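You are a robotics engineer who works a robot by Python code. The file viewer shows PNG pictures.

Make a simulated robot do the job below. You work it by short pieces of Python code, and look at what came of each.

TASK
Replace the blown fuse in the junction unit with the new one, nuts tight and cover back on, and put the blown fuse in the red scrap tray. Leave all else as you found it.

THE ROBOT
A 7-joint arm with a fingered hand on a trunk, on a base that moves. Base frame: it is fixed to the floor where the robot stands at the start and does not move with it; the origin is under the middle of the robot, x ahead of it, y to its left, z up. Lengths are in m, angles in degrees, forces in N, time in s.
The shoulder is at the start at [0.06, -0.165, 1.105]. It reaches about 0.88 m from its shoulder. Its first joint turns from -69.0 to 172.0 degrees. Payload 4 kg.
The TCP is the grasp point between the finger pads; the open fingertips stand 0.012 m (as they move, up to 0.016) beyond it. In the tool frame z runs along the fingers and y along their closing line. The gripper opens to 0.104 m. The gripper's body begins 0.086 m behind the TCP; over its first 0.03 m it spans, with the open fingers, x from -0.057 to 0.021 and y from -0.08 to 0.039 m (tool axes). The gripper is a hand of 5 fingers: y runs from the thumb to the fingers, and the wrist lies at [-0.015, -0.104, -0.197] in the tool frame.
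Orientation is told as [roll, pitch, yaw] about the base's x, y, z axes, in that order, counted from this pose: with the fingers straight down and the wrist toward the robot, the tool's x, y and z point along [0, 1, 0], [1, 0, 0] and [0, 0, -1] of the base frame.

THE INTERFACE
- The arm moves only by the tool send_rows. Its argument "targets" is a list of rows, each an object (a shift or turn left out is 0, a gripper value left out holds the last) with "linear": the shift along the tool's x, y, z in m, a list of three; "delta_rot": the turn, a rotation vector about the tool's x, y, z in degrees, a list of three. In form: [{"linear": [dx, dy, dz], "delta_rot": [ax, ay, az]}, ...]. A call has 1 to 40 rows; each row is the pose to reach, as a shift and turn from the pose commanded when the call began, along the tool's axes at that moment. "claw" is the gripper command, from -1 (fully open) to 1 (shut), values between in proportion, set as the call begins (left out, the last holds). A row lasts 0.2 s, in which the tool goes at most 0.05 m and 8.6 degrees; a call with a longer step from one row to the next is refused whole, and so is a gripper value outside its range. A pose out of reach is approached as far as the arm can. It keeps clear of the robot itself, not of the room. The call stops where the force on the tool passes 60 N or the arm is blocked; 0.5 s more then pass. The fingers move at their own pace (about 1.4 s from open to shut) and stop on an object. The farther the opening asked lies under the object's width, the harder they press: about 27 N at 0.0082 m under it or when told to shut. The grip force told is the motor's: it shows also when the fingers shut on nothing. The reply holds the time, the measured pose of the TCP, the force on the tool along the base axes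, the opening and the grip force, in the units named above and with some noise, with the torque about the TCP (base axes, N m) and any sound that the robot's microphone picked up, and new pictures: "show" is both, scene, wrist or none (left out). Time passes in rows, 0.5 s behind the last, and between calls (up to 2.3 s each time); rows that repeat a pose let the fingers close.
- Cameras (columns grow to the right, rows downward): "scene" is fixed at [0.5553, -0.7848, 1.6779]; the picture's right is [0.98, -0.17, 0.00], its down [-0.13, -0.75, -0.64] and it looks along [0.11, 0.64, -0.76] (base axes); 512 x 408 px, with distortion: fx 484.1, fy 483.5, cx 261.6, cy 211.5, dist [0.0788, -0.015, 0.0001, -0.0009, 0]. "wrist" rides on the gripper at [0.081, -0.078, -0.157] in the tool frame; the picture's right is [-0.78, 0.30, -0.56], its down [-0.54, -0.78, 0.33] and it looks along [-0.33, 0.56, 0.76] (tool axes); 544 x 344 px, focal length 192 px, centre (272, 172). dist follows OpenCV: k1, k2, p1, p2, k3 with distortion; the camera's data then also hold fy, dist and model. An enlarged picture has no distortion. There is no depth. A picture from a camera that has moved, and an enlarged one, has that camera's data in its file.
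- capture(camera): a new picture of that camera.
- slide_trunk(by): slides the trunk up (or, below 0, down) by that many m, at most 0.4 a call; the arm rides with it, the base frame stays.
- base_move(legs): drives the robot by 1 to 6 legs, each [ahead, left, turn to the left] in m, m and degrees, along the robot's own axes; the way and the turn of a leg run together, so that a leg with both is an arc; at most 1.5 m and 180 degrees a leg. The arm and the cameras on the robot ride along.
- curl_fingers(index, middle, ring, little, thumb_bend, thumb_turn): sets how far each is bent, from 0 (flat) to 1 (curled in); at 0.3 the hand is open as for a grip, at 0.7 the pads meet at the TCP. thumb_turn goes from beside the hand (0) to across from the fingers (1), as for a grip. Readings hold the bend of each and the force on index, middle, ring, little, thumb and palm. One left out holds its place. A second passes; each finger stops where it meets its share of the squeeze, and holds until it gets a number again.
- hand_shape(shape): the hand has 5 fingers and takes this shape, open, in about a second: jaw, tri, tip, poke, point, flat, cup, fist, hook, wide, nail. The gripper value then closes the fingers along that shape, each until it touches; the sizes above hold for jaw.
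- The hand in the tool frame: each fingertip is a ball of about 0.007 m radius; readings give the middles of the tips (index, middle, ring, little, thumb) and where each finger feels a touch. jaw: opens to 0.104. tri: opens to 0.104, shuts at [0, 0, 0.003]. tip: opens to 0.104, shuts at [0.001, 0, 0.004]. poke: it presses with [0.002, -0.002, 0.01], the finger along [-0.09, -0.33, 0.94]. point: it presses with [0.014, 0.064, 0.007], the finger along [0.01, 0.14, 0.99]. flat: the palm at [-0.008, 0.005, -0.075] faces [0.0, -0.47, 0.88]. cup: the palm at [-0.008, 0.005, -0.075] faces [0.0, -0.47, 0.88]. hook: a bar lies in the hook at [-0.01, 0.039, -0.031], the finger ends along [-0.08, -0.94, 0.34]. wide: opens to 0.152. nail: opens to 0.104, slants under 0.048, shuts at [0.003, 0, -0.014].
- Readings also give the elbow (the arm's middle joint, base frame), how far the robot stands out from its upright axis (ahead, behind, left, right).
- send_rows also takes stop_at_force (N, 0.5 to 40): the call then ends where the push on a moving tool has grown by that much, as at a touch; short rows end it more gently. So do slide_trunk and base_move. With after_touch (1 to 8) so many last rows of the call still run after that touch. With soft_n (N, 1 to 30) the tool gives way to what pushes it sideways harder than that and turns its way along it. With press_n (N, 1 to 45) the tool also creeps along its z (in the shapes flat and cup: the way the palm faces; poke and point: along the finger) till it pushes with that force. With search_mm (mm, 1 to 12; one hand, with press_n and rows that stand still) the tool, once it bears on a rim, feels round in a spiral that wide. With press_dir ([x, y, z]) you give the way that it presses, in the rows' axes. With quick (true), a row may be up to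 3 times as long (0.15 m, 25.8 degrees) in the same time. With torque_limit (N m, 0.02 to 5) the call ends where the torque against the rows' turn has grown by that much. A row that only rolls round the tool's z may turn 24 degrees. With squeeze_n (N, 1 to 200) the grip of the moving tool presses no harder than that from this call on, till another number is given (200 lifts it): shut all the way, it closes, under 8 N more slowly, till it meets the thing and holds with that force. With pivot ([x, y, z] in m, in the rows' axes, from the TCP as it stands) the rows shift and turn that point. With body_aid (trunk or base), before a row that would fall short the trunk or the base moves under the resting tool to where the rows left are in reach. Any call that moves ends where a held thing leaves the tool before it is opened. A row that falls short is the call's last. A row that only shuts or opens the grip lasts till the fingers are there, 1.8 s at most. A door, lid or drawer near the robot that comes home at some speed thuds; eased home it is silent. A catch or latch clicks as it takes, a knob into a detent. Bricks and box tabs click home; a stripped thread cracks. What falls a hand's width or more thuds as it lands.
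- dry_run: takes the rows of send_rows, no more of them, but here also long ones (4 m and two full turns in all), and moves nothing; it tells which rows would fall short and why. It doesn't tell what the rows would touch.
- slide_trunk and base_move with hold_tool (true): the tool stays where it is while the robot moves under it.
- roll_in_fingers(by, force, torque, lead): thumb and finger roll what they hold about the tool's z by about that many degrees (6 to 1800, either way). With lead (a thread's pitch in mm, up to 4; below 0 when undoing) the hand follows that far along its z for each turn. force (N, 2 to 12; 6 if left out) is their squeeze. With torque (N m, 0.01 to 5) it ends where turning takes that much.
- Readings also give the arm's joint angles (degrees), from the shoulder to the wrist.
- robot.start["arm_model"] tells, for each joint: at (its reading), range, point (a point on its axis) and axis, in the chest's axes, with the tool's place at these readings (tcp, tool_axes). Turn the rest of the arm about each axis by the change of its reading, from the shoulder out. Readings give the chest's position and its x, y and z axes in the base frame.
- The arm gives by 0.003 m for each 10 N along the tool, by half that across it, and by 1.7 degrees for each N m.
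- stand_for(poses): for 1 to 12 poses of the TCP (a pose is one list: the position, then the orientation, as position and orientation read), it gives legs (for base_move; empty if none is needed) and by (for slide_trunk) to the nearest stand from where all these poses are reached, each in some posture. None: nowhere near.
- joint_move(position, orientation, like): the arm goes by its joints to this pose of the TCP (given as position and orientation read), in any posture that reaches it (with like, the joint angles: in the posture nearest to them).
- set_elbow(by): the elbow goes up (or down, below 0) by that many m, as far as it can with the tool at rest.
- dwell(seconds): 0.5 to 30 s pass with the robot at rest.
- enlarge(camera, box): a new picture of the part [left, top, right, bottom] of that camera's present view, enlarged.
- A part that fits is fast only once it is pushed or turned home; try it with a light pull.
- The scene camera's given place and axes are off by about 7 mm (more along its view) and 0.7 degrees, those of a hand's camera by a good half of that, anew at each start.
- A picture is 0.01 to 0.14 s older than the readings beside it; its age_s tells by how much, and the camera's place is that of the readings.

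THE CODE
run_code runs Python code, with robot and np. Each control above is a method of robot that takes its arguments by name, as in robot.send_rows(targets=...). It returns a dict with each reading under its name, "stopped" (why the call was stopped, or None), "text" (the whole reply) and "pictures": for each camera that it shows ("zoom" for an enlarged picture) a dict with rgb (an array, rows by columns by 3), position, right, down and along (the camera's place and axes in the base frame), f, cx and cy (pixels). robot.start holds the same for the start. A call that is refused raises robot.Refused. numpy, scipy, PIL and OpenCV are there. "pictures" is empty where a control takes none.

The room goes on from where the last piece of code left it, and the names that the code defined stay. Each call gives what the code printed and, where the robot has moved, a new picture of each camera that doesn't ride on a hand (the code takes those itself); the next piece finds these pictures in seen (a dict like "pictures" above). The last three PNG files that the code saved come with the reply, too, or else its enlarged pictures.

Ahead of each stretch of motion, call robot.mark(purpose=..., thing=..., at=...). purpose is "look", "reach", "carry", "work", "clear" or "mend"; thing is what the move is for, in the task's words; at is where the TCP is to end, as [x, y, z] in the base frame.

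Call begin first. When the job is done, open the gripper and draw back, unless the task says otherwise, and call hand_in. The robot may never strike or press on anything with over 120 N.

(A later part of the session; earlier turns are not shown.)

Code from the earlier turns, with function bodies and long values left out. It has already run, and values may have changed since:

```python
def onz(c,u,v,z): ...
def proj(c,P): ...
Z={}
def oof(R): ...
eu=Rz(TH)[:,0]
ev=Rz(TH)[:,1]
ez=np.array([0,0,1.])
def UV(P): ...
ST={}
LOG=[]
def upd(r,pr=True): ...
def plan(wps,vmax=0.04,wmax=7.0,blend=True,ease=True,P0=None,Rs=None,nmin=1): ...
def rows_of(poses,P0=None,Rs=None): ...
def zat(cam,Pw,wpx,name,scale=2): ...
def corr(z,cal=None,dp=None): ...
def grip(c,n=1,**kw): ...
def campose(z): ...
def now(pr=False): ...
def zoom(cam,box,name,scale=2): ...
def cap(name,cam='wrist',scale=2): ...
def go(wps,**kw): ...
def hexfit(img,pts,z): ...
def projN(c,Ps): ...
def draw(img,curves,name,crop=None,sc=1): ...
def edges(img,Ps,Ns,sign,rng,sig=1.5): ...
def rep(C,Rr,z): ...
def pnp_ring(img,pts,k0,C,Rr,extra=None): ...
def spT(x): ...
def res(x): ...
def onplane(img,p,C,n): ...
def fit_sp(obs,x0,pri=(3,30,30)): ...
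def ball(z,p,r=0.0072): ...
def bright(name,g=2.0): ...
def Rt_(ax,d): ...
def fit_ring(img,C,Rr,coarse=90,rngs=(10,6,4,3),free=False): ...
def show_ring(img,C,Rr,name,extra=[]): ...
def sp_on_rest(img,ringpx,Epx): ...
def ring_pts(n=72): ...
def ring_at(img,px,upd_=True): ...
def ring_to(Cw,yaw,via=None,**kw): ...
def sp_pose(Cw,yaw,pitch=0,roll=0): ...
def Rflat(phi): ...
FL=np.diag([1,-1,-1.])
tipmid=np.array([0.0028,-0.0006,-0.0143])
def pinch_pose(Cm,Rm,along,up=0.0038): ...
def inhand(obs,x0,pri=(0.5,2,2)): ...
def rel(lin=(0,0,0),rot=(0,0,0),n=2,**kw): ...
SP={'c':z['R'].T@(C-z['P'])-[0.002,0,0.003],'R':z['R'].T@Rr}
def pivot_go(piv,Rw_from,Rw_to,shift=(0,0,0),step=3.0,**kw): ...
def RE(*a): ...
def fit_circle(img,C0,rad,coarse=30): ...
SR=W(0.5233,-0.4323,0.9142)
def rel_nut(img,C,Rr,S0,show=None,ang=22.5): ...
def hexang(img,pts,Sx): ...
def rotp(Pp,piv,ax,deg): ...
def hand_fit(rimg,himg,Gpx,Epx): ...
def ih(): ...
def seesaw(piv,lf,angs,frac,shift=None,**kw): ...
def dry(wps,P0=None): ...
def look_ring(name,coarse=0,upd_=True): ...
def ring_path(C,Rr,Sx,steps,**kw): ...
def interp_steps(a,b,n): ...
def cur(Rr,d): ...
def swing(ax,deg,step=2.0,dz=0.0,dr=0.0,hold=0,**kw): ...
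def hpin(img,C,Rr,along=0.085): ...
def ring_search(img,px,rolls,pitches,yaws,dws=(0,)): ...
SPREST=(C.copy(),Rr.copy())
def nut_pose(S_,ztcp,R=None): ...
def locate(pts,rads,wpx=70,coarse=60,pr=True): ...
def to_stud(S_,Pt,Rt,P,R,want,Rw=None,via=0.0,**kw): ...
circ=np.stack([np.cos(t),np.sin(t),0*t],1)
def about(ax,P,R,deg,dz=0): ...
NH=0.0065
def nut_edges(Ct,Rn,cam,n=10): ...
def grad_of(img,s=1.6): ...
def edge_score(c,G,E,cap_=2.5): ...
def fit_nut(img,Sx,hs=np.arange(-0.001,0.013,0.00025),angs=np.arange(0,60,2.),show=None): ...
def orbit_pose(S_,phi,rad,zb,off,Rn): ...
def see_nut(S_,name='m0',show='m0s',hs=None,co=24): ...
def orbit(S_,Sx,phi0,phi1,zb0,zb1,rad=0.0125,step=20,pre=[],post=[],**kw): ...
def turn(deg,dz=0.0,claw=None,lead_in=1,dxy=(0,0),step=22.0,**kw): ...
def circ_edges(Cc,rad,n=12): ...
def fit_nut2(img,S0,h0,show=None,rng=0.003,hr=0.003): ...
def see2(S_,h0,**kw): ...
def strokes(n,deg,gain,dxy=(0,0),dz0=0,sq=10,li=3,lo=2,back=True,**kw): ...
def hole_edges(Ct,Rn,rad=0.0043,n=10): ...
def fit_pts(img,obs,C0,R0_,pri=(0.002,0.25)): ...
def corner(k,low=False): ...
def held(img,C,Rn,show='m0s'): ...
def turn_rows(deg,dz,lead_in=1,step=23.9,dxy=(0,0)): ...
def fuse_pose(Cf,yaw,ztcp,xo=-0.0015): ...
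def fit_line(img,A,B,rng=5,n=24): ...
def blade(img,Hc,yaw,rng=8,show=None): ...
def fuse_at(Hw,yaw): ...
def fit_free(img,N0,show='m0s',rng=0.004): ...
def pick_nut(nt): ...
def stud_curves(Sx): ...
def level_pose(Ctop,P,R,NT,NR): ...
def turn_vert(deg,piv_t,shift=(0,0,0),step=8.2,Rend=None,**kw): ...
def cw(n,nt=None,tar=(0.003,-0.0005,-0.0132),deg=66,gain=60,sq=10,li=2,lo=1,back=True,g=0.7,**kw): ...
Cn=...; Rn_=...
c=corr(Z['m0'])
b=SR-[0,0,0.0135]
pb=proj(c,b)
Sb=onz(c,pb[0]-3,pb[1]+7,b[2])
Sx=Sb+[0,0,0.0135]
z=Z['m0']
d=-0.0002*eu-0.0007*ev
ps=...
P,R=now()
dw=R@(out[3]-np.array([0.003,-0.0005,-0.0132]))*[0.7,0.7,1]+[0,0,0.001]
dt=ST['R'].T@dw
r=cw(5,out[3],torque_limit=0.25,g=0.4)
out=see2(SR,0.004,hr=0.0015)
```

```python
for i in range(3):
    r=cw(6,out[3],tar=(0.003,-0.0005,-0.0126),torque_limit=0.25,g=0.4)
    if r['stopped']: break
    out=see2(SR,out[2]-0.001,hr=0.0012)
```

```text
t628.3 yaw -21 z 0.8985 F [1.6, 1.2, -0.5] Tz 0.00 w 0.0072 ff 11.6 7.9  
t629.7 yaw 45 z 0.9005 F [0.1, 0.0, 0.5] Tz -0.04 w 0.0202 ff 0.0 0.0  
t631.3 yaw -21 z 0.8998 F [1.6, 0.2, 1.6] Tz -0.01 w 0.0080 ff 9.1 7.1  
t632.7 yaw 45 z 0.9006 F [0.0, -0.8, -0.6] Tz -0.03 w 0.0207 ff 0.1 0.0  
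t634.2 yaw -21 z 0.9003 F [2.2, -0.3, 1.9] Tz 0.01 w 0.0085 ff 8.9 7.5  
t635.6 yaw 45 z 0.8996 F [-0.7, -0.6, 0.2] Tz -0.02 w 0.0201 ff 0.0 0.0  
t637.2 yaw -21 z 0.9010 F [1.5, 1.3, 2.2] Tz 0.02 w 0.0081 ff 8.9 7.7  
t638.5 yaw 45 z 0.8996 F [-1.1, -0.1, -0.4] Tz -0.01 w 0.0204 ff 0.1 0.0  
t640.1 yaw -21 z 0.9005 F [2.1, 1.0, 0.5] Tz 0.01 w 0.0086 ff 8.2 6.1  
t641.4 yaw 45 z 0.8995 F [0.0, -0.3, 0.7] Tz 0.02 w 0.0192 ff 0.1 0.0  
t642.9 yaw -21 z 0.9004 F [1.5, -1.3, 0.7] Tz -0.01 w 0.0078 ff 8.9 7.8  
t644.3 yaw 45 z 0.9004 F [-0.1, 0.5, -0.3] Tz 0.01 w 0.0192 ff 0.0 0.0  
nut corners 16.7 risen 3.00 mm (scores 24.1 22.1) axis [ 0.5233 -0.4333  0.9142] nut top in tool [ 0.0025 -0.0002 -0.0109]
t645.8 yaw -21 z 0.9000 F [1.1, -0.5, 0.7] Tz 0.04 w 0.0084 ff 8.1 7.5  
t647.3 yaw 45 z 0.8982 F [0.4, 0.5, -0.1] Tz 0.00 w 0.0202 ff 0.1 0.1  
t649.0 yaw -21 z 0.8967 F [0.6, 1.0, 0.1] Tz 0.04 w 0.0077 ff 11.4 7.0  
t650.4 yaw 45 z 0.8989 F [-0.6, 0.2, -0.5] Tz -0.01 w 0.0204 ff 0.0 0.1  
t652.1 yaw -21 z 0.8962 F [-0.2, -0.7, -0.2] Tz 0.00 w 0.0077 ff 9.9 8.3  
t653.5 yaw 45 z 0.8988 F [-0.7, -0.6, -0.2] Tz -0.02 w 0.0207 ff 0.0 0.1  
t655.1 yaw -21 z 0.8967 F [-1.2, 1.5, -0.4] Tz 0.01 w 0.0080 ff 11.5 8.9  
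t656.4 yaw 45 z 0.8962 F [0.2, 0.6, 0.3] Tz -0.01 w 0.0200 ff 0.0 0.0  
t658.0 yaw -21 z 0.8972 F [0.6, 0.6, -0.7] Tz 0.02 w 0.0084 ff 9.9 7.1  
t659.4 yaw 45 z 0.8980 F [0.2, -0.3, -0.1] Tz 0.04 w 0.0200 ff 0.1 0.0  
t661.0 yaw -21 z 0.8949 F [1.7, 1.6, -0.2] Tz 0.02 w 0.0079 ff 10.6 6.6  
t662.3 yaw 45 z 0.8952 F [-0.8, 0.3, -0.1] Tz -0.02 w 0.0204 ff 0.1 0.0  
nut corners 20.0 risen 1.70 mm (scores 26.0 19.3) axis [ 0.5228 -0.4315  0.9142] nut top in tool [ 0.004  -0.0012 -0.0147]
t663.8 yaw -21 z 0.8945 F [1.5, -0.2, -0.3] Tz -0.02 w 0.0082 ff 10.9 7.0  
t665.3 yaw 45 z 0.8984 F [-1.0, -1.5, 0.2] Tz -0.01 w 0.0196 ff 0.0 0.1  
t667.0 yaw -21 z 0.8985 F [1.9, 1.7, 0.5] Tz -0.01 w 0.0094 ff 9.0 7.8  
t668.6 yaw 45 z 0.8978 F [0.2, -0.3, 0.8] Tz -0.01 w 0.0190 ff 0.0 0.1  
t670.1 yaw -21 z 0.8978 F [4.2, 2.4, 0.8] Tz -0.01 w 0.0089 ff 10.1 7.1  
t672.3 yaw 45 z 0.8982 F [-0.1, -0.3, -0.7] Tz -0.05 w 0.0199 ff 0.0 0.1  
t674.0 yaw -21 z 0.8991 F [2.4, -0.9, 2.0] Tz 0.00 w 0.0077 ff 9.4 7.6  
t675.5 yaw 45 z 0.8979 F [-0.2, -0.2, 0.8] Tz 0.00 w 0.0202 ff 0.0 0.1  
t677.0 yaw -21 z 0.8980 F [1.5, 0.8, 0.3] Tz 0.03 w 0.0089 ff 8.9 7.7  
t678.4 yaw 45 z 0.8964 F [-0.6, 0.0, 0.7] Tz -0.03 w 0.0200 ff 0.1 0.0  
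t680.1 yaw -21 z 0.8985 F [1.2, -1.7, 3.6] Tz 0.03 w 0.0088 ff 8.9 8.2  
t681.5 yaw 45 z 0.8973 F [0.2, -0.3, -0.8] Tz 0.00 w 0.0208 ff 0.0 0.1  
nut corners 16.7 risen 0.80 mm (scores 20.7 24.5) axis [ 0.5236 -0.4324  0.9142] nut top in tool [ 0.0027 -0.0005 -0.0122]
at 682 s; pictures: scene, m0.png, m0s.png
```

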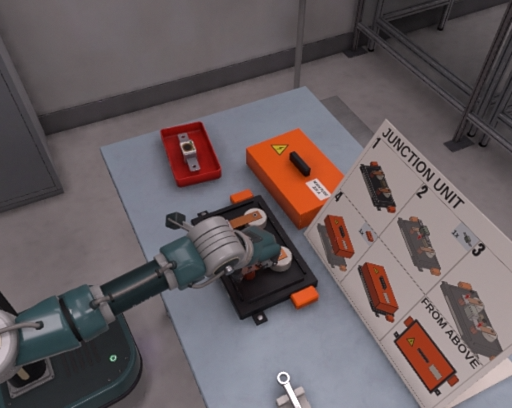

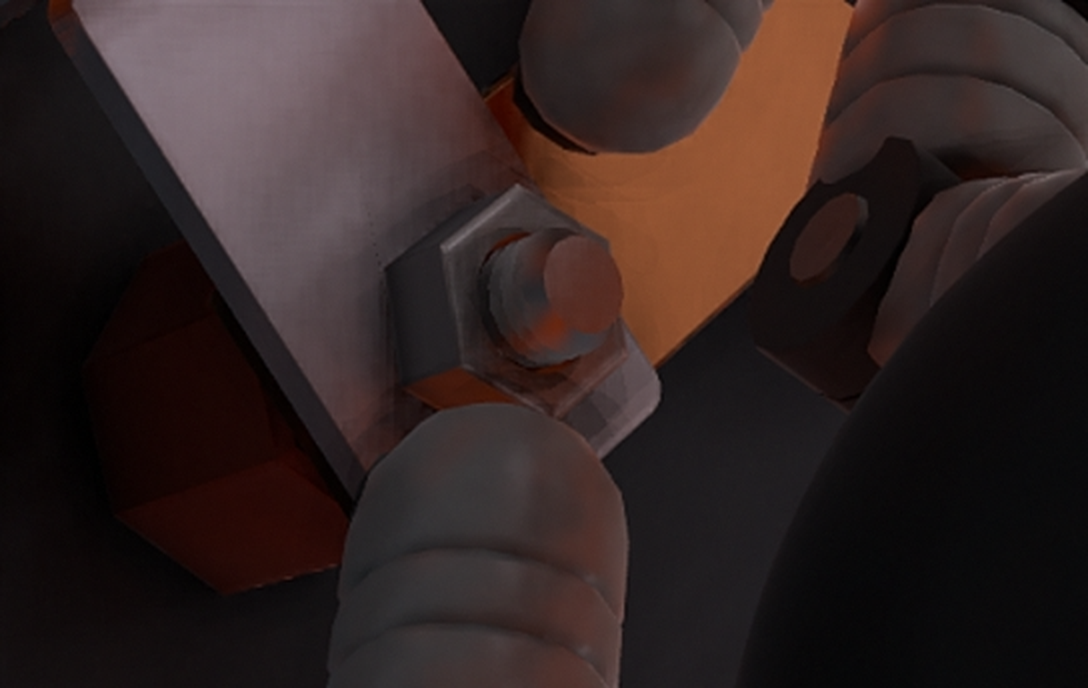

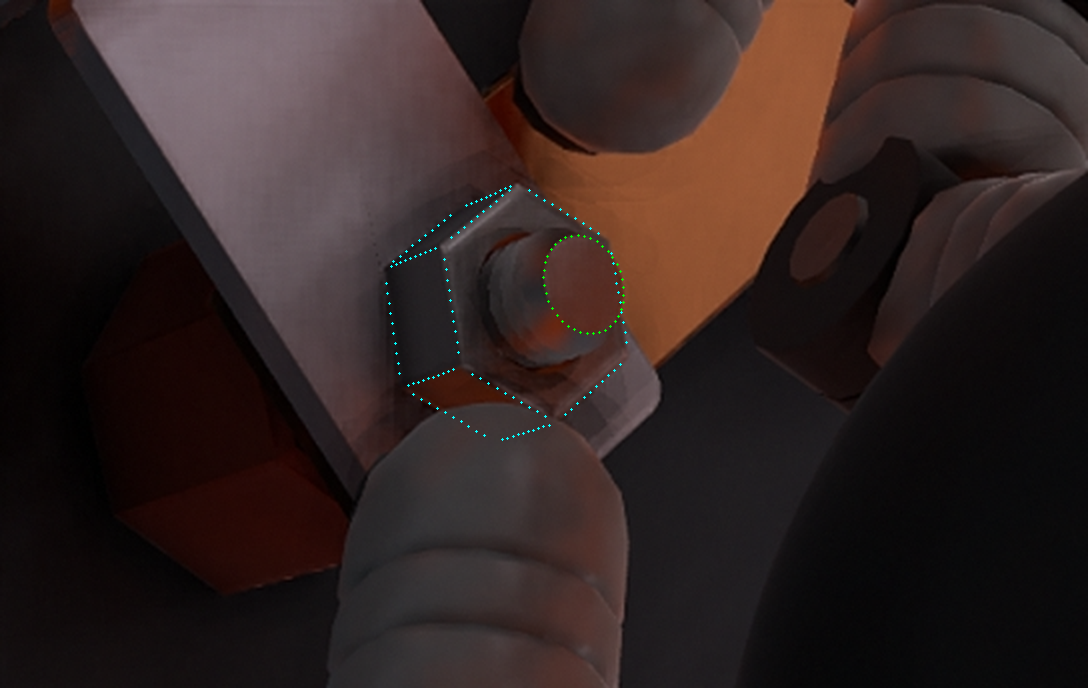

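```python
for i in range(6):
    r=cw(1,None,gain=45,torque_limit=0.2)
    if r['stopped']: break
    out=see2(SR,max(0,out[2]-0.00017),hr=0.0008)
    if not (2<out[1]<28): break
```

```text
t683.1 yaw -21 z 0.8970 F [2.9, 1.1, 1.6] Tz 0.02 w 0.0096 ff 9.1 6.8  
t684.4 yaw 45 z 0.8972 F [-0.4, -0.4, 0.2] Tz -0.02 w 0.0196 ff 0.1 0.0  
nut corners 20.0 risen 0.43 mm (scores 18.8 21.8) axis [ 0.5238 -0.4331  0.9142] nut top in tool [ 0.0031 -0.0013 -0.0127]
t686.0 yaw -21 z 0.8969 F [2.6, -0.8, 1.0] Tz -0.04 w 0.0085 ff 9.3 7.0  
t687.4 yaw 45 z 0.8961 F [0.3, -0.2, 0.2] Tz 0.00 w 0.0205 ff 0.1 0.1  
nut corners 6.0 risen 0.40 mm (scores 22.1 24.6) axis [ 0.5242 -0.4318  0.9142] nut top in tool [ 0.0024 -0.0012 -0.0119]
t688.9 yaw -21 z 0.8963 F [2.1, 0.8, 0.6] Tz 0.00 w 0.0088 ff 9.2 7.7  
t690.4 yaw 45 z 0.8977 F [0.1, -0.2, -0.6] Tz 0.03 w 0.0200 ff 0.0 0.0  
nut corners 10.7 risen 0.20 mm (scores 20.4 24.3) axis [ 0.5233 -0.4339  0.9142] nut top in tool [ 0.0029 -0.0009 -0.011 ]
t692.0 yaw -21 z 0.8970 F [0.5, -0.9, 2.7] Tz 0.01 w 0.0084 ff 9.3 8.6  
t693.4 yaw 45 z 0.8956 F [0.6, 0.6, 0.0] Tz 0.01 w 0.0201 ff 0.0 0.0  
nut corners 14.7 risen 0.20 mm (scores 21.5 24.6) axis [ 0.5243 -0.432   0.9142] nut top in tool [ 0.0021 -0.0003 -0.0119]
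t695.1 yaw -22 z 0.8973 F [0.0, -3.6, 1.2] Tz -0.03 w 0.0075 ff 8.5 7.3  
t696.4 yaw 45 z 0.8959 F [0.3, 0.5, 0.7] Tz -0.02 w 0.0224 ff 0.0 0.0  
nut corners 4.0 risen 0.10 mm (scores 24.5 24.9) axis [ 0.5239 -0.4321  0.9142] nut top in tool [ 0.0028 -0.0003 -0.0118]
t697.9 yaw -21 z 0.8973 F [0.6, -1.4, 0.3] Tz 0.00 w 0.0089 ff 8.5 7.6  
t699.4 yaw 45 z 0.8970 F [-0.8, -0.3, 0.8] Tz -0.01 w 0.0209 ff 0.0 0.1  
nut corners 4.0 risen 0.20 mm (scores 23.3 23.9) axis [ 0.5238 -0.4321  0.9142] nut top in tool [ 0.0021 -0.0002 -0.0116]
at 699 s; pictures: scene, m0.png, m0s.png
```

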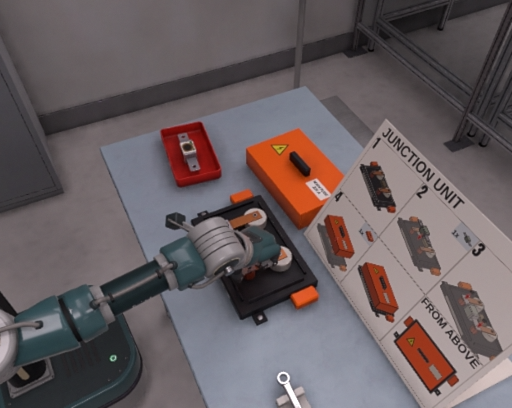

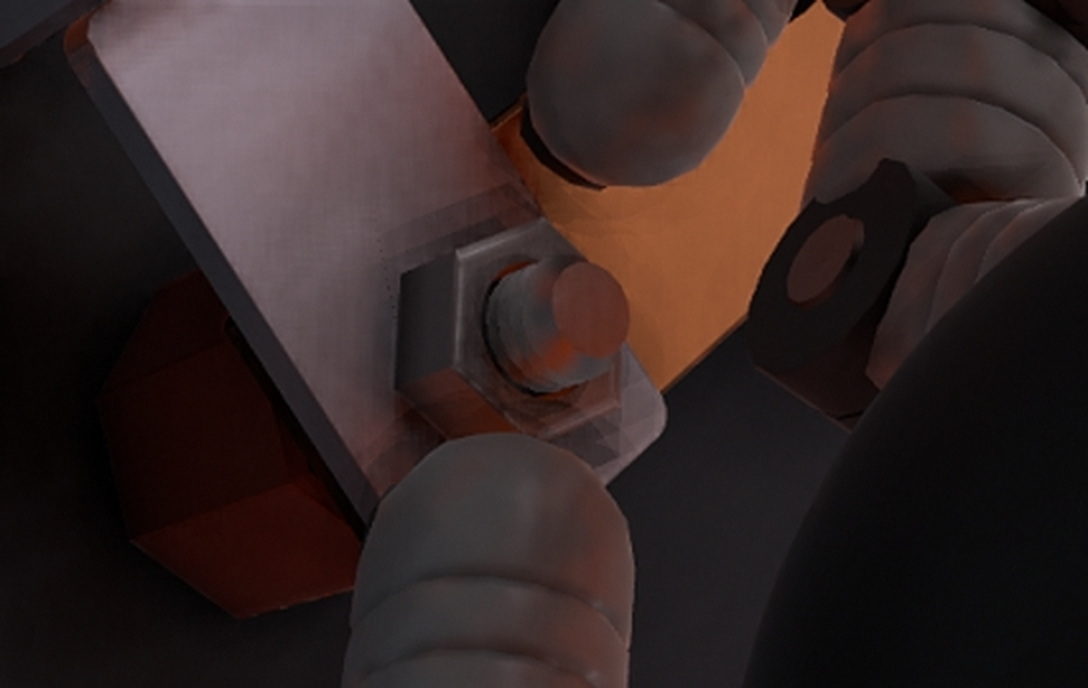

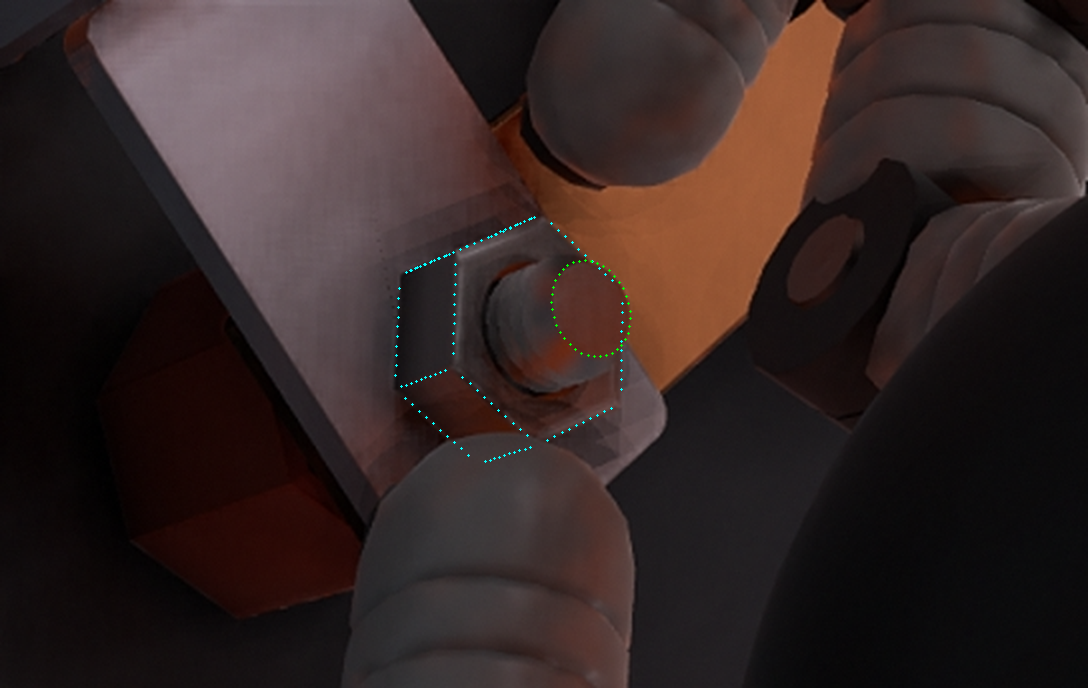

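```python
r=turn(-46,-0.0005,claw=1,lead_in=2,squeeze_n=12,step=23.9,torque_limit=0.15)
print(r['torque'],r['finger forces'],r['fingertips'][0],r['fingertips'][4])
out=see2(SR,0.0,hr=0.0008)
```

```text
t700.7 yaw -1 z 0.8966 F [2.3, 1.3, 1.7] Tz 0.05 w 0.0099 ff 11.0 9.0  
[-0.03, 0.0, 0.05] [11.0, 0.0, 0.0, 0.0, 9.0, 0.0] [0.0048, 0.0122, -0.0131] [0.0019, -0.0127, -0.0158]
nut corners 50.0 risen 0.00 mm (scores 15.5 25.4) axis [ 0.5251 -0.433   0.9142] nut top in tool [ 0.0016  0.0004 -0.0104]
at 701 s; pictures: scene, m0.png, m0s.png
```

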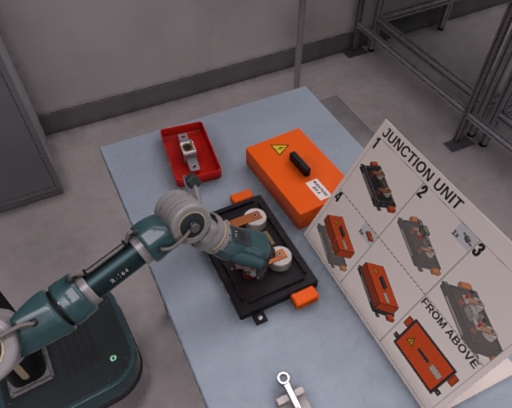

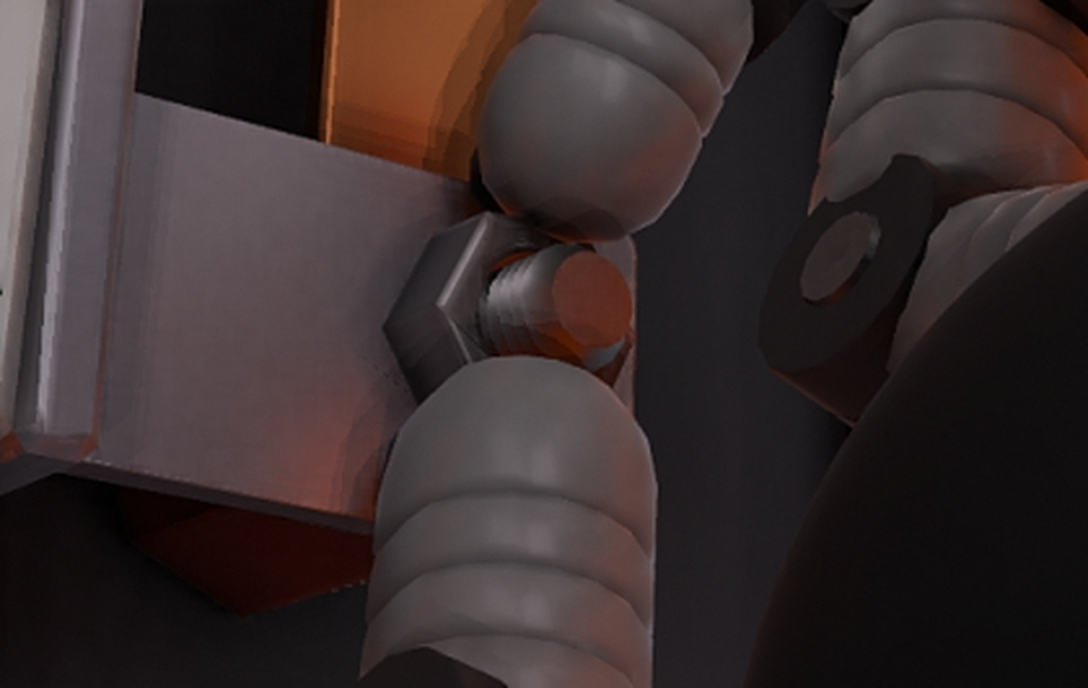

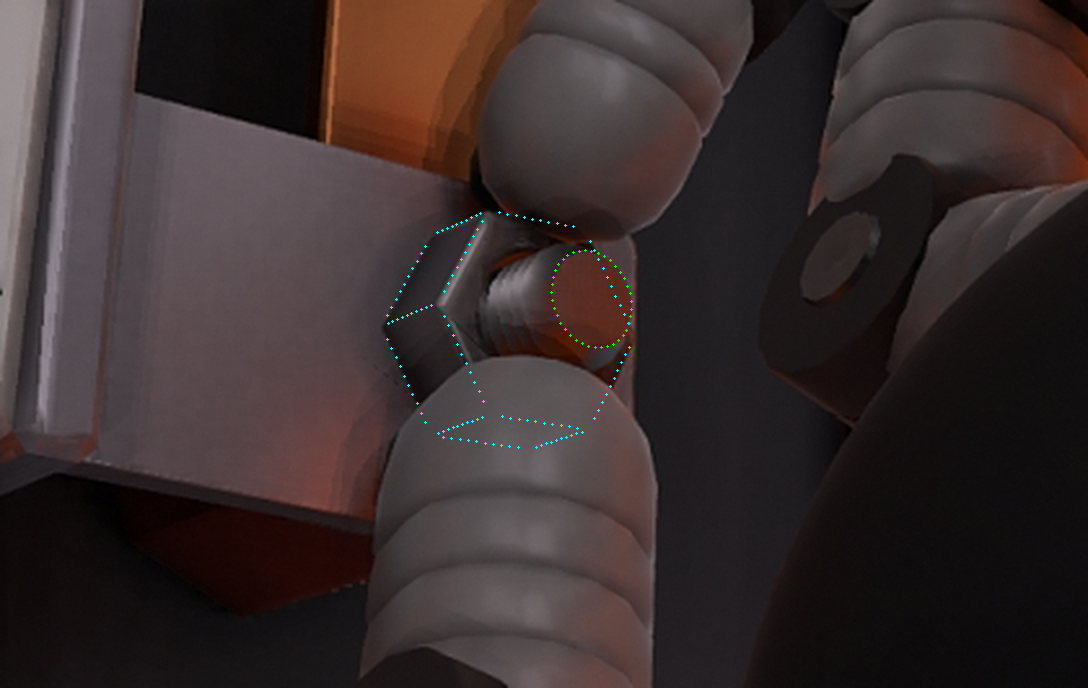

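```python
RANG=out[1]
seen_=set()
for i,l in enumerate(LOG):
    if 'bend' in l and 'fingertips' in l:
        b=l['bend']; key=(l.get('shape'),tuple(np.round(np.array(list(b.values()) if isinstance(b,dict) else b)[1:4],1)))
        if key in seen_: continue
        seen_.add(key); print(i,l['clock'],l.get('shape'),b,l['fingertips'])
print(ST['r']['text'])
```

```text
0 1.8 jaw [0.3, 0.3, 0.3, 0.3, 0.3, 0.97] [[0.006, 0.058, 0.0035], [-0.0109, 0.0593, 0.0044], [-0.0273, 0.0586, 0.0005], [-0.0432, 0.0571, -0.0185], [-0.0005, -0.0604, 0.002]]
2 8.6 jaw [0.5, 0.5, 0.5, 0.5, 0.5, 1.0] [[0.0064, 0.0338, 0.0033], [-0.0106, 0.0328, 0.0034], [-0.0271, 0.034, 0.0006], [-0.0433, 0.0358, -0.0117], [0.0, -0.0334, 0.0028]]
4 12.4 jaw [0.67, 0.67, 0.67, 0.71, 0.64, 1.0] [[0.0011, 0.011, 0.0037], [-0.0111, 0.0104, 0.0041], [-0.0274, 0.0116, -0.0006], [-0.0412, 0.0079, -0.012], [-0.0012, -0.0137, 0.0013]]
14 36.1 jaw [0.62, 0.62, 0.62, 0.62, 0.62, 1.0] [[0.0051, 0.0173, 0.0041], [-0.0117, 0.0167, 0.0045], [-0.0279, 0.0178, 0.0007], [-0.0428, 0.0199, -0.0124], [0.0006, -0.0176, 0.0025]]
28 56.5 tri [0.31, 0.3, 0.94, 0.93, 0.34, 0.98] [[0.0083, 0.056, 0.0037], [-0.0091, 0.0591, 0.0038], [-0.0255, -0.0069, -0.0534], [-0.0371, -0.009, -0.058], [0.0005, -0.0592, 0.0026]]
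29 63.9 tri [0.63, 0.63, 0.96, 0.97, 0.63, 1.0] [[0.0082, 0.0169, 0.0029], [-0.0081, 0.0174, 0.0036], [-0.0249, -0.0073, -0.0561], [-0.0362, -0.0072, -0.0624], [0.0008, -0.013, 0.0012]]
31 66.1 tri [0.65, 0.66, 0.96, 0.97, 0.66, 1.0] [[0.0092, 0.0129, 0.0043], [-0.0091, 0.0132, 0.0043], [-0.0252, -0.0067, -0.0569], [-0.0358, -0.0077, -0.0641], [0.0002, -0.0122, 0.0027]]
35 70.4 nail [0.31, 0.92, 0.97, 0.97, 0.31, 0.97] [[0.0009, 0.0583, 0.0032], [-0.0098, -0.0054, -0.0457], [-0.0251, -0.0068, -0.0586], [-0.0371, -0.0083, -0.0639], [0.0016, -0.0566, 0.0027]]
38 75.6 nail [0.74, 0.96, 0.99, 1.0, 0.5, 1.0] [[0.0034, 0.0101, -0.0134], [-0.0087, -0.004, -0.0525], [-0.0244, -0.0073, -0.0607], [-0.0355, -0.007, -0.0668], [0.0024, -0.0139, -0.0148]]
97 190.8 poke [0.66, 0.9, 0.92, 0.92, 1.0, 0.95] [[0.0013, 0.0069, 0.0051], [-0.0103, -0.0044, -0.0427], [-0.0245, -0.0075, -0.0494], [-0.038, -0.0097, -0.0564], [0.0101, -0.0001, -0.038]]
98 194.7 poke [0.71, 0.93, 0.95, 0.96, 1.0, 1.0] [[0.0028, -0.0017, 0.0028], [-0.0093, -0.0051, -0.0472], [-0.0251, -0.0074, -0.0552], [-0.0363, -0.009, -0.0615], [0.0058, -0.004, -0.0408]]
102 206.4 tip [0.32, 0.93, 0.95, 0.96, 0.34, 0.98] [[-0.0002, 0.0559, 0.0032], [-0.0093, -0.0051, -0.0472], [-0.0251, -0.0074, -0.0552], [-0.0353, -0.0076, -0.0617], [0.0001, -0.0557, 0.0033]]
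105 212.0 tip [0.67, 0.95, 0.97, 0.98, 0.68, 1.0] [[0.0018, 0.009, 0.0033], [-0.0084, -0.0043, -0.0495], [-0.0245, -0.0055, -0.0579], [-0.0364, -0.0081, -0.0639], [0.0007, -0.0105, 0.0037]]
243 452.3 tri [0.31, 0.33, 0.95, 0.96, 0.34, 0.98] [[0.0078, 0.056, 0.0039], [-0.0104, 0.0549, 0.0045], [-0.0254, -0.0072, -0.0565], [-0.0359, -0.0083, -0.0624], [0.0014, -0.0579, 0.0016]]
244 454.5 tri [0.48, 0.48, 0.95, 0.96, 0.48, 1.0] [[0.0086, 0.0357, 0.0036], [-0.0089, 0.0357, 0.0038], [-0.0254, -0.0072, -0.0565], [-0.037, -0.0078, -0.0623], [0.0002, -0.0363, 0.002]]
clock: 700.7
position: [0.6241, -0.2705, 0.8966]
orientation: [0.4, -0.3, -1.2]
wrist_force: [2.3, 1.3, 1.7]
torque: [-0.03, 0.0, 0.05]
gripper_width: 0.0099
finger_force: 11.4
shape: nail
bend: [0.74, 0.97, 0.98, 1.0, 0.5, 1.0]
finger forces: [11.0, 0.0, 0.0, 0.0, 9.0, 0.0]
fingertips: [[0.0048, 0.0122, -0.0131], [-0.0089, -0.0037, -0.0533], [-0.0239, -0.0074, -0.0595], [-0.0367, -0.0058, -0.0657], [0.0019, -0.0127, -0.0158]]
touch: [[0.0015, 0.007, -0.0063], -, -, -, [0.003, -0.0076, -0.0105]]
joint angles: [-15.6, 50.9, 15.9, 114.6, 34.8, -69.5, 32.4]
elbow: [0.2324, -0.4214, 1.0399]
joints allow a turn about the tool's z of: [70.0, -200.0]
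trunk travel left (down, up): [-0.743, 0.167]
robot x, y, heading: [0.0669, -0.0252, 19.9]
stands out: [0.497, 0.24, 0.24, 0.509]
chest position: [0.0689, -0.0279, 1.2483]
chest axes: [[0.9407, 0.3391, -0.0013], [-0.3391, 0.9407, 0.0034], [0.0024, -0.0027, 1.0]]
at 701 s; pictures: none, as the robot has not moved
```

```python
C,Rr=SPREST
zat('scene',C+Rr@[-0.05,0,0],130,'s0')
pts=np.array([C+Rr@[-a,y,-0.0025] for a in (0.03,0.06,0.085,0.129,0.16) for y in np.linspace(-0.006,0.006,7)])
draw('s0',[(pts,'red'),(C+0.011*circ,'lime')],'s0s')
print(tipmid,FL)
for i,l in enumerate(LOG):
    if 70<l['clock']<190: print(i,l['clock'],l['position'],l['orientation'],l['wrist_force'],l['torque'],l['gripper_width'],l['finger forces'],(l['stopped'] or '')[:30])
```

```text
6671, -0.5676, 0.8621] [0.0, -0.3, 17.3] [-0.1, -0.7, 0.2] [0.01, 0.0, -0.02] 0.0258 [0.0, 0.1, 0.1, 0.1, 0.1, 0.0] 
38 75.6 [0.6671, -0.5677, 0.8624] [-0.1, -0.3, 17.3] [0.1, -0.1, 0.0] [-0.02, 0.0, -0.02] 0.0075 [7.6, 0.0, 0.1, 0.0, 7.3, 0.0] 
39 76.8 [0.667, -0.5672, 0.8695] [0.0, -0.3, 17.3] [0.0, -0.3, -0.9] [-0.04, -0.01, 0.0] 0.0071 [7.0, 0.1, 0.0, 0.1, 7.2, 0.0] 
40 78.3 [0.6669, -0.5674, 0.8694] [-0.1, -0.3, 17.3] [0.0, 1.0, -1.5] [-0.05, 0.0, 0.0] 0.0071 [7.0, 0.1, 0.1, 0.0, 7.2, 0.1] 
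41 82.0 [0.6129, -0.3541, 0.9172] [2.5, 4.8, -5.3] [0.6, 0.3, 0.6] [-0.01, 0.03, -0.03] 0.0062 [7.4, 0.0, 0.0, 0.1, 7.3, 0.0] 
42 84.0 [0.615, -0.3559, 0.9143] [7.5, -2.0, -13.0] [0.7, 0.0, -0.5] [0.03, 0.01, 0.0] 0.006 [7.4, 0.1, 0.0, 0.0, 7.4, 0.1] 
43 85.1 [0.6151, -0.3549, 0.9069] [9.3, -1.5, -12.1] [0.7, -0.1, -0.5] [0.0, 0.0, 0.03] 0.0059 [6.9, 0.1, 0.1, 0.0, 6.9, 0.1] 
44 86.9 [0.6145, -0.353, 0.9018] [9.4, -0.9, -11.3] [0.0, 1.0, 0.3] [0.01, 0.0, -0.03] 0.0 [0.0, 0.0, 0.1, 0.0, 0.0, 0.0] stopped in row 6: the held thi
45 89.4 [0.6212, -0.3501, 0.8727] [20.9, -0.2, -2.1] [0.3, 0.0, -0.5] [-0.04, -0.02, 0.04] 0.0264 [0.0, 0.0, 0.0, 0.1, 0.0, 0.1] 
46 90.1 [0.6217, -0.3474, 0.8707] [20.9, -0.2, -2.1] [-0.8, -0.4, 0.5] [0.0, 0.04, -0.01] 0.0264 [0.0, 0.0, 0.0, 0.0, 0.0, 0.1] 
47 91.8 [0.6214, -0.3473, 0.8711] [20.9, -0.2, -2.1] [0.3, -0.3, 1.1] [0.0, 0.01, 0.05] 0.0071 [6.7, 0.0, 0.0, 0.0, 7.6, 0.0] 
48 93.8 [0.6144, -0.352, 0.888] [8.2, 1.0, -6.5] [0.3, -0.1, 0.1] [0.01, -0.02, -0.02] 0.007 [6.7, 0.1, 0.0, 0.0, 8.9, 0.0] 
49 94.8 [0.615, -0.3532, 0.8921] [3.8, 1.6, -7.8] [-0.1, -0.1, -0.5] [0.01, -0.05, 0.02] 0.007 [6.9, 0.0, 0.1, 0.1, 10.8, 0.0] 
50 96.1 [0.6138, -0.3538, 0.8971] [-1.5, 2.2, -8.4] [-0.2, -0.1, 0.9] [0.03, 0.02, -0.04] 0.0072 [7.7, 0.0, 0.1, 0.1, 9.0, 0.0] 
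51 98.0 [0.6296, -0.3538, 0.8968] [-1.6, 2.3, 1.4] [-0.5, -4.1, -0.4] [0.07, 0.08, -0.01] 0.0056 [14.8, 0.1, 0.0, 0.0, 16.9, 0.0] 
52 99.5 [0.6505, -0.35, 0.897] [-1.4, 2.3, 15.3] [-0.9, 0.0, -0.4] [0.02, 0.05, -0.04] 0.0057 [15.2, 0.0, 0.0, 0.0, 12.9, 0.1] 
53 101.4 [0.6491, -0.351, 0.9108] [-2.3, 8.5, 15.6] [0.6, -0.5, -0.4] [0.01, 0.0, -0.01] 0.0049 [14.3, 0.0, 0.0, 0.0, 12.5, 0.0] stopped in row 7: the force on
54 103.1 [0.6494, -0.3486, 0.9016] [11.5, 8.5, 17.5] [-0.2, 0.5, -1.5] [-0.06, 0.05, -0.06] 0.005 [17.6, 0.1, 0.0, 0.1, 11.0, 0.1] 
55 105.2 [0.6486, -0.3473, 0.8863] [14.6, 12.9, 18.1] [0.7, -0.4, 0.9] [-0.02, 0.05, -0.02] 0.0047 [17.1, 0.0, 0.0, 0.0, 14.4, 0.0] stopped in row 6: the force on
56 106.2 [0.6486, -0.348, 0.8874] [14.0, 1.2, 15.8] [-0.7, 2.0, 1.1] [0.0, 0.08, 0.01] 0.0041 [22.1, 0.1, 0.0, 0.0, 14.7, 0.1] 
57 108.1 [0.6494, -0.3491, 0.9187] [-2.1, 0.9, 15.6] [-1.6, 3.8, -3.0] [-0.07, 0.0, -0.05] 0.0037 [17.5, 0.0, 0.0, 0.1, 11.9, 0.1] 
58 110.2 [0.6474, -0.3469, 0.9175] [9.8, 1.1, 15.6] [2.3, -2.8, -2.1] [-0.04, 0.05, -0.06] 0.0037 [16.8, 0.0, 0.0, 0.0, 11.7, 0.1] 
59 112.1 [0.6497, -0.3466, 0.9239] [-6.7, 0.7, 15.3] [-0.7, 1.4, -2.0] [-0.02, 0.0, -0.05] 0.004 [16.9, 0.1, 0.0, 0.1, 13.3, 0.1] 
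60 113.2 [0.6493, -0.3459, 0.9295] [-4.4, 1.0, 15.5] [-1.1, 5.6, -3.8] [-0.1, -0.02, 0.0] 0.0037 [15.9, 0.0, 0.0, 0.0, 12.7, 0.0] 
61 114.2 [0.6494, -0.3454, 0.9336] [-4.0, 0.7, 15.4] [0.1, 0.3, -0.2] [0.01, 0.02, 0.05] 0.0037 [14.7, 0.0, 0.1, 0.0, 13.4, 0.1] 
62 115.6 [0.6361, -0.3454, 0.9259] [7.2, 12.5, 11.1] [-0.4, -0.4, -0.6] [0.02, 0.01, -0.02] 0.0036 [15.3, 0.0, 0.0, 0.0, 13.5, 0.0] 
63 118.4 [0.5162, -0.1912, 0.9053] [16.7, 26.1, -66.4] [-0.4, 0.0, -0.7] [0.03, 0.0, -0.03] 0.0036 [13.7, 0.1, 0.1, 0.0, 13.1, 0.1] 
64 120.4 [0.5146, -0.1898, 0.8964] [12.7, 23.7, -68.9] [-0.3, -0.6, -0.3] [0.02, 0.03, -0.02] 0.0001 [0.0, 0.0, 0.0, 0.0, 0.1, 0.1] stopped in row 6: the held thi
65 122.0 [0.5119, -0.1749, 0.8711] [21.0, 6.0, -76.5] [-0.7, -0.8, 0.1] [-0.01, 0.01, 0.0] 0.026 [0.1, 0.0, 0.0, 0.0, 0.0, 0.0] 
66 123.5 [0.512, -0.1754, 0.8707] [21.0, 6.0, -76.5] [-0.3, -0.8, 0.5] [0.0, 0.01, 0.01] 0.0077 [6.5, 0.1, 0.0, 0.0, 6.4, 0.2] 
67 125.1 [0.5142, -0.1935, 0.8942] [6.0, 0.5, -66.8] [-2.3, -1.8, -0.5] [-0.02, -0.03, -0.02] 0.0074 [5.9, 0.0, 0.1, 0.0, 6.7, 0.1] 
68 126.0 [0.5129, -0.1949, 0.8966] [2.2, 1.3, -66.9] [0.1, -0.1, 0.1] [-0.01, -0.04, -0.02] 0.006 [10.2, 0.0, 0.0, 0.0, 11.5, 0.1] 
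69 126.8 [0.5139, -0.2003, 0.8961] [2.1, 1.5, -64.1] [-0.2, 0.4, -0.7] [0.0, -0.01, -0.01] 0.006 [14.0, 0.0, 0.0, 0.1, 15.2, 0.0] 
70 128.6 [0.5219, -0.2108, 0.8986] [1.9, 1.6, -55.3] [2.8, 2.3, 0.2] [-0.01, -0.01, 0.01] 0.0059 [16.5, 0.1, 0.0, 0.0, 15.7, 0.0] stopped in row 6: the force on
71 129.9 [0.5328, -0.2259, 0.897] [1.5, 1.4, -42.5] [-0.7, -0.3, 0.0] [0.03, -0.02, -0.01] 0.0059 [15.0, 0.0, 0.0, 0.0, 16.5, 0.0] 
72 131.0 [0.533, -0.2239, 0.9006] [2.8, 2.4, -42.6] [-0.9, -1.3, -0.5] [0.02, 0.0, 0.01] 0.0057 [13.0, 0.0, 0.0, 0.1, 15.5, 0.0] 
73 132.2 [0.534, -0.2249, 0.9063] [2.9, 2.4, -42.6] [0.9, 1.9, -0.9] [0.02, 0.01, -0.02] 0.0057 [13.1, 0.0, 0.1, 0.0, 14.5, 0.1] 
74 133.8 [0.5335, -0.2237, 0.9182] [-5.6, 2.7, -42.6] [-3.0, -3.2, -18.7] [0.01, -0.07, -0.01] 0.0004 [10.3, 0.0, 0.0, 0.1, 15.3, 0.0] 
75 134.5 [0.5369, -0.2227, 0.9262] [-5.0, 2.4, -42.7] [0.4, -0.5, 0.2] [-0.02, 0.02, 0.0] 0.0 [0.1, 0.1, 0.0, 0.0, 0.0, 0.0] stopped in row 2: the held thi
76 135.9 [0.5316, -0.2225, 0.9087] [-7.6, -0.5, -43.9] [-1.6, -0.3, -0.5] [-0.02, 0.02, 0.01] 0.0264 [0.0, 0.0, 0.1, 0.0, 0.0, 0.1] 
77 137.3 [0.5334, -0.2216, 0.8858] [7.8, 0.4, -43.9] [-0.7, -0.4, 0.1] [-0.01, -0.01, 0.02] 0.0264 [0.0, 0.0, 0.1, 0.0, 0.0, 0.0] 
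78 139.4 [0.5332, -0.2216, 0.8859] [7.8, 0.4, -43.9] [-0.8, -0.6, 0.9] [0.02, -0.04, 0.0] 0.0067 [7.5, 0.1, 0.0, 0.0, 7.9, 0.1] 
79 141.5 [0.5315, -0.2229, 0.9114] [-9.9, 0.6, -44.1] [0.3, -0.3, -2.6] [0.02, -0.01, -0.01] 0.005 [9.4, 0.0, 0.0, 0.0, 7.6, 0.0] stopped in row 8: the force on
80 143.7 [0.5321, -0.2237, 0.9134] [-9.9, 0.6, -44.1] [-0.4, -2.3, -2.5] [0.04, -0.03, 0.0] 0.0047 [9.1, 0.0, 0.0, 0.0, 7.2, 0.0] 
81 146.2 [0.5365, -0.2159, 0.8825] [17.4, 0.4, -43.8] [-5.2, -3.7, 1.5] [0.13, -0.03, 0.05] 0.0051 [22.2, 0.0, 0.0, 0.0, 30.2, 0.1] 
82 148.6 [0.5317, -0.2239, 0.9186] [-5.8, 1.0, -44.1] [-0.2, 0.9, -0.5] [0.0, 0.05, 0.03] 0.0023 [16.6, 0.1, 0.0, 0.1, 16.1, 0.1] 
83 150.6 [0.5215, -0.2017, 0.8743] [25.2, 23.9, -49.5] [1.6, 0.9, -0.3] [0.03, 0.01, -0.05] 0.0018 [15.5, 0.1, 0.0, 0.0, 16.1, 0.0] 
84 152.1 [0.5211, -0.2016, 0.8738] [25.0, 23.9, -49.6] [-0.7, -0.4, 0.2] [0.01, -0.01, -0.06] 0.0255 [0.0, 0.0, 0.0, 0.1, 0.1, 0.0] 
85 153.6 [0.522, -0.2004, 0.8702] [21.0, -1.9, -61.2] [-0.1, -0.2, 0.2] [0.0, 0.02, 0.0] 0.0258 [0.1, 0.1, 0.0, 0.0, 0.0, 0.1] 
86 154.9 [0.5216, -0.2007, 0.8702] [21.0, -1.9, -61.2] [-0.5, 0.3, 0.4] [0.0, -0.01, 0.01] 0.0091 [6.8, 0.1, 0.1, 0.0, 6.9, 0.0] 
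87 156.6 [0.5196, -0.2098, 0.9151] [1.6, 0.6, -57.3] [-0.6, 0.2, -0.1] [0.0, 0.0, -0.01] 0.0062 [7.1, 0.0, 0.1, 0.0, 6.5, 0.0] 
88 158.0 [0.5251, -0.2131, 0.9177] [9.9, 7.0, -54.2] [-0.7, -0.5, -0.6] [-0.03, 0.0, -0.03] 0.0052 [8.0, 0.0, 0.0, 0.0, 8.0, 0.0] 
89 161.4 [0.6771, -0.5626, 0.8669] [9.1, 8.7, 14.2] [0.5, -0.6, -1.6] [0.0, 0.0, -0.02] 0.0051 [9.8, 0.0, 0.0, 0.0, 7.3, 0.0] 
90 165.4 [0.6727, -0.5632, 0.8596] [13.4, 4.8, 11.7] [-0.7, -0.9, 1.7] [0.01, 0.01, 0.0] 0.0061 [10.3, 0.0, 0.1, 0.0, 7.9, 0.0] 
91 167.0 [0.6723, -0.5631, 0.8593] [13.5, 4.9, 11.9] [0.5, -0.2, 0.3] [-0.01, -0.04, 0.01] 0.026 [0.0, 0.0, 0.0, 0.1, 0.0, 0.1] 
92 169.8 [0.6221, -0.2674, 0.9169] [0.1, 0.0, 16.4] [0.0, 0.2, 0.0] [-0.01, 0.0, 0.0] 0.026 [0.0, 0.1, 0.0, 0.0, 0.0, 0.0] 
93 171.6 [0.6245, -0.2704, 0.8963] [0.2, 0.0, 16.4] [0.4, -0.4, -0.9] [0.01, 0.0, 0.02] 0.026 [0.1, 0.1, 0.1, 0.0, 0.0, 0.0] 
94 185.1 [0.6262, -0.2652, 0.9045] [-0.1, -0.5, 102.1] [1.0, 1.5, 0.2] [0.02, 0.02, -0.03] 0.0023 [2.5, 0.0, 0.0, 0.1, 1.3, 0.1] the grip shut on nothing
95 188.2 [0.625, -0.2716, 0.913] [-0.5, -0.4, 16.3] [0.3, 0.1, 0.1] [-0.01, 0.03, 0.0] 0.0253 [0.1, 0.0, 0.0, 0.0, 0.0, 0.0] 
96 189.2 [0.6418, -0.2645, 0.9271] [0.3, -0.2, 16.8] [0.4, -0.3, 0.2] [0.03, 0.0, 0.03] 0.0253 [0.0, 0.0, 0.1, 0.0, 0.0, 0.0]
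at 701 s; pictures: s0.png, s0s.png
```

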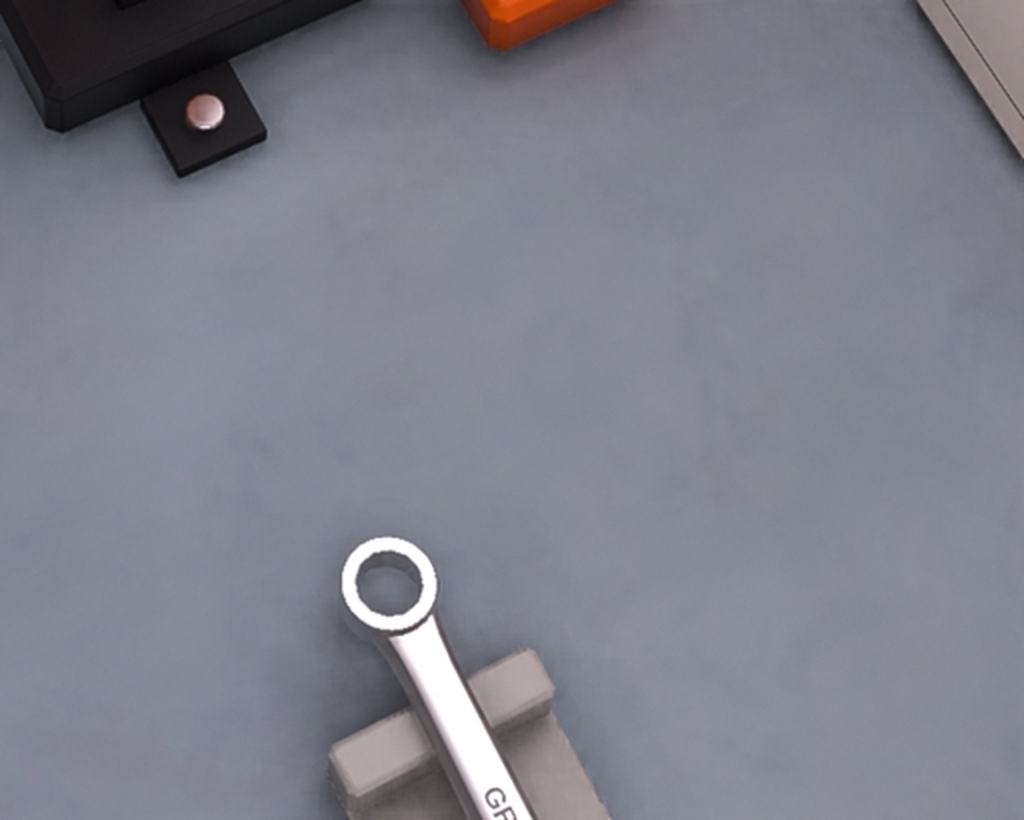

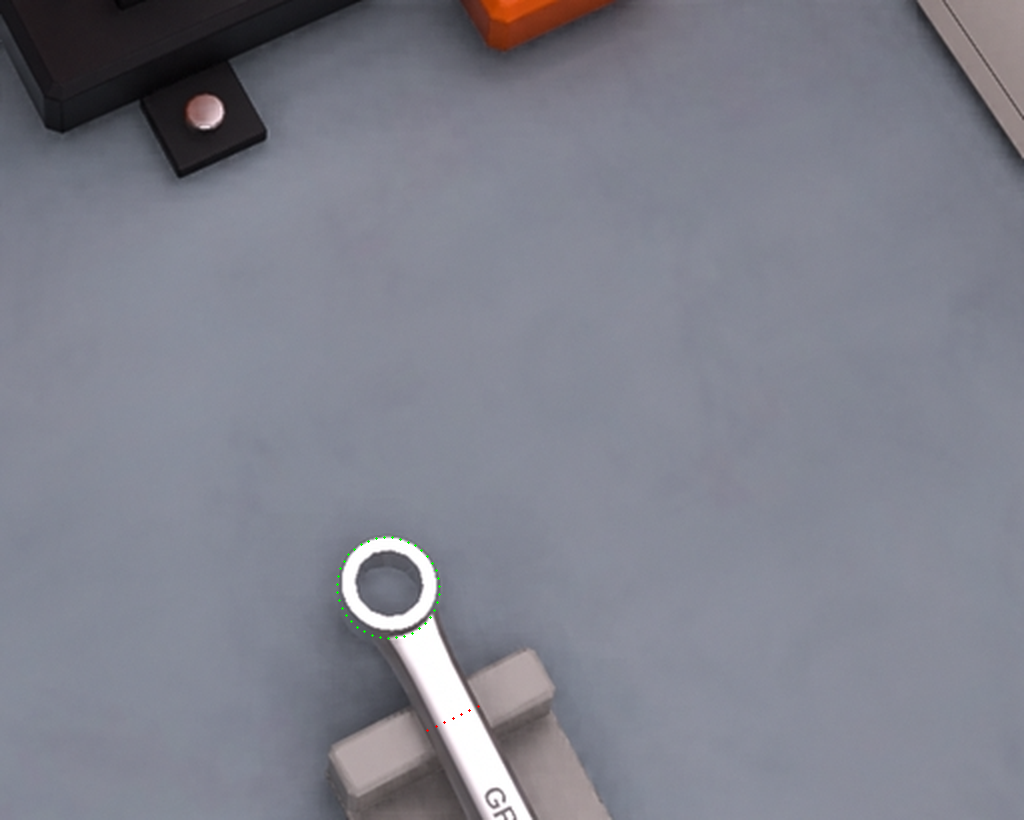

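```python
print(tipmid)
C,Rr=SPREST; Rl=RE(0,0,105.6); Cm=C+Rl@[0,0,-0.0045]; print(Cm)
Pg,Rg=pinch_pose(Cm,Rl,0.087,0.003); print(Pg,oof(Rg))
P,R=now()
wps=[(P+ez*0.035,R),(Pg+ez*0.06+0.03*ev,Rg),(Pg+ez*0.02,Rg)]
robot.mark(purpose='reach',thing='spanner',at=[float(x) for x in Pg])
ps=[(P,R)]+plan(wps,0.04,7.0,True,True)
print(robot.dry_run(targets=rows_of(ps))['text'])
r=upd(robot.send_rows(targets=rows_of(ps),claw=0.5)); print(r['joint angles'],r['elbow'])
P,R=now(); SP.update(c=R.T@(C-P),R=R.T@Rr)
C,Rr=look_ring('r1'); show_ring('r1',C,Rr,'r1s')
zat('wrist',Cm+Rl@[-0.085,0,0],200,'m0'); 
draw('m0',[(np.array([C+Rr@[-a,y,-0.002] for a in np.arange(0.03,0.161,0.005) for y in (-0.006,0.006)]),'red')],'m0s')
```

```text
[ 0.0028 -0.0006 -0.0143]
[ 0.6483 -0.4818  0.869 ]
[ 0.673  -0.5681  0.8577] [ 0.   0.  15.6]
every row is in reach
fingertips at the last pose, as now bent (base frame): [[0.685, -0.562, 0.89], [0.673, -0.578, 0.93], [0.674, -0.594, 0.938], [0.678, -0.605, 0.944], [0.661, -0.571, 0.893]]
t 704.4 P [0.6746, -0.5712, 0.8775] uv [ 0.4872 -0.7376  0.8775] o [-0.2, 0.3, 16.2] F [-0.3, 0.1, 0.0] T [0.02, -0.03, -0.02] w 0.0264 ff 0.1 stop None
    ["joints allow a turn about the tool's z of: [140.0, -10.0]"]
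[1.3, 64.0, 22.1, 45.6, 83.9, -62.1, -52.7] [0.3019, -0.4391, 1.1071]
fit 0.14 ring uv [ 0.4866 -0.6441  0.8735] rpy(handle frame) [  1.7   0.1 105.7] tool [0.0928 0.0001 0.0039]
at 704 s; pictures: scene, r1s.png, m0.png, m0s.png
```

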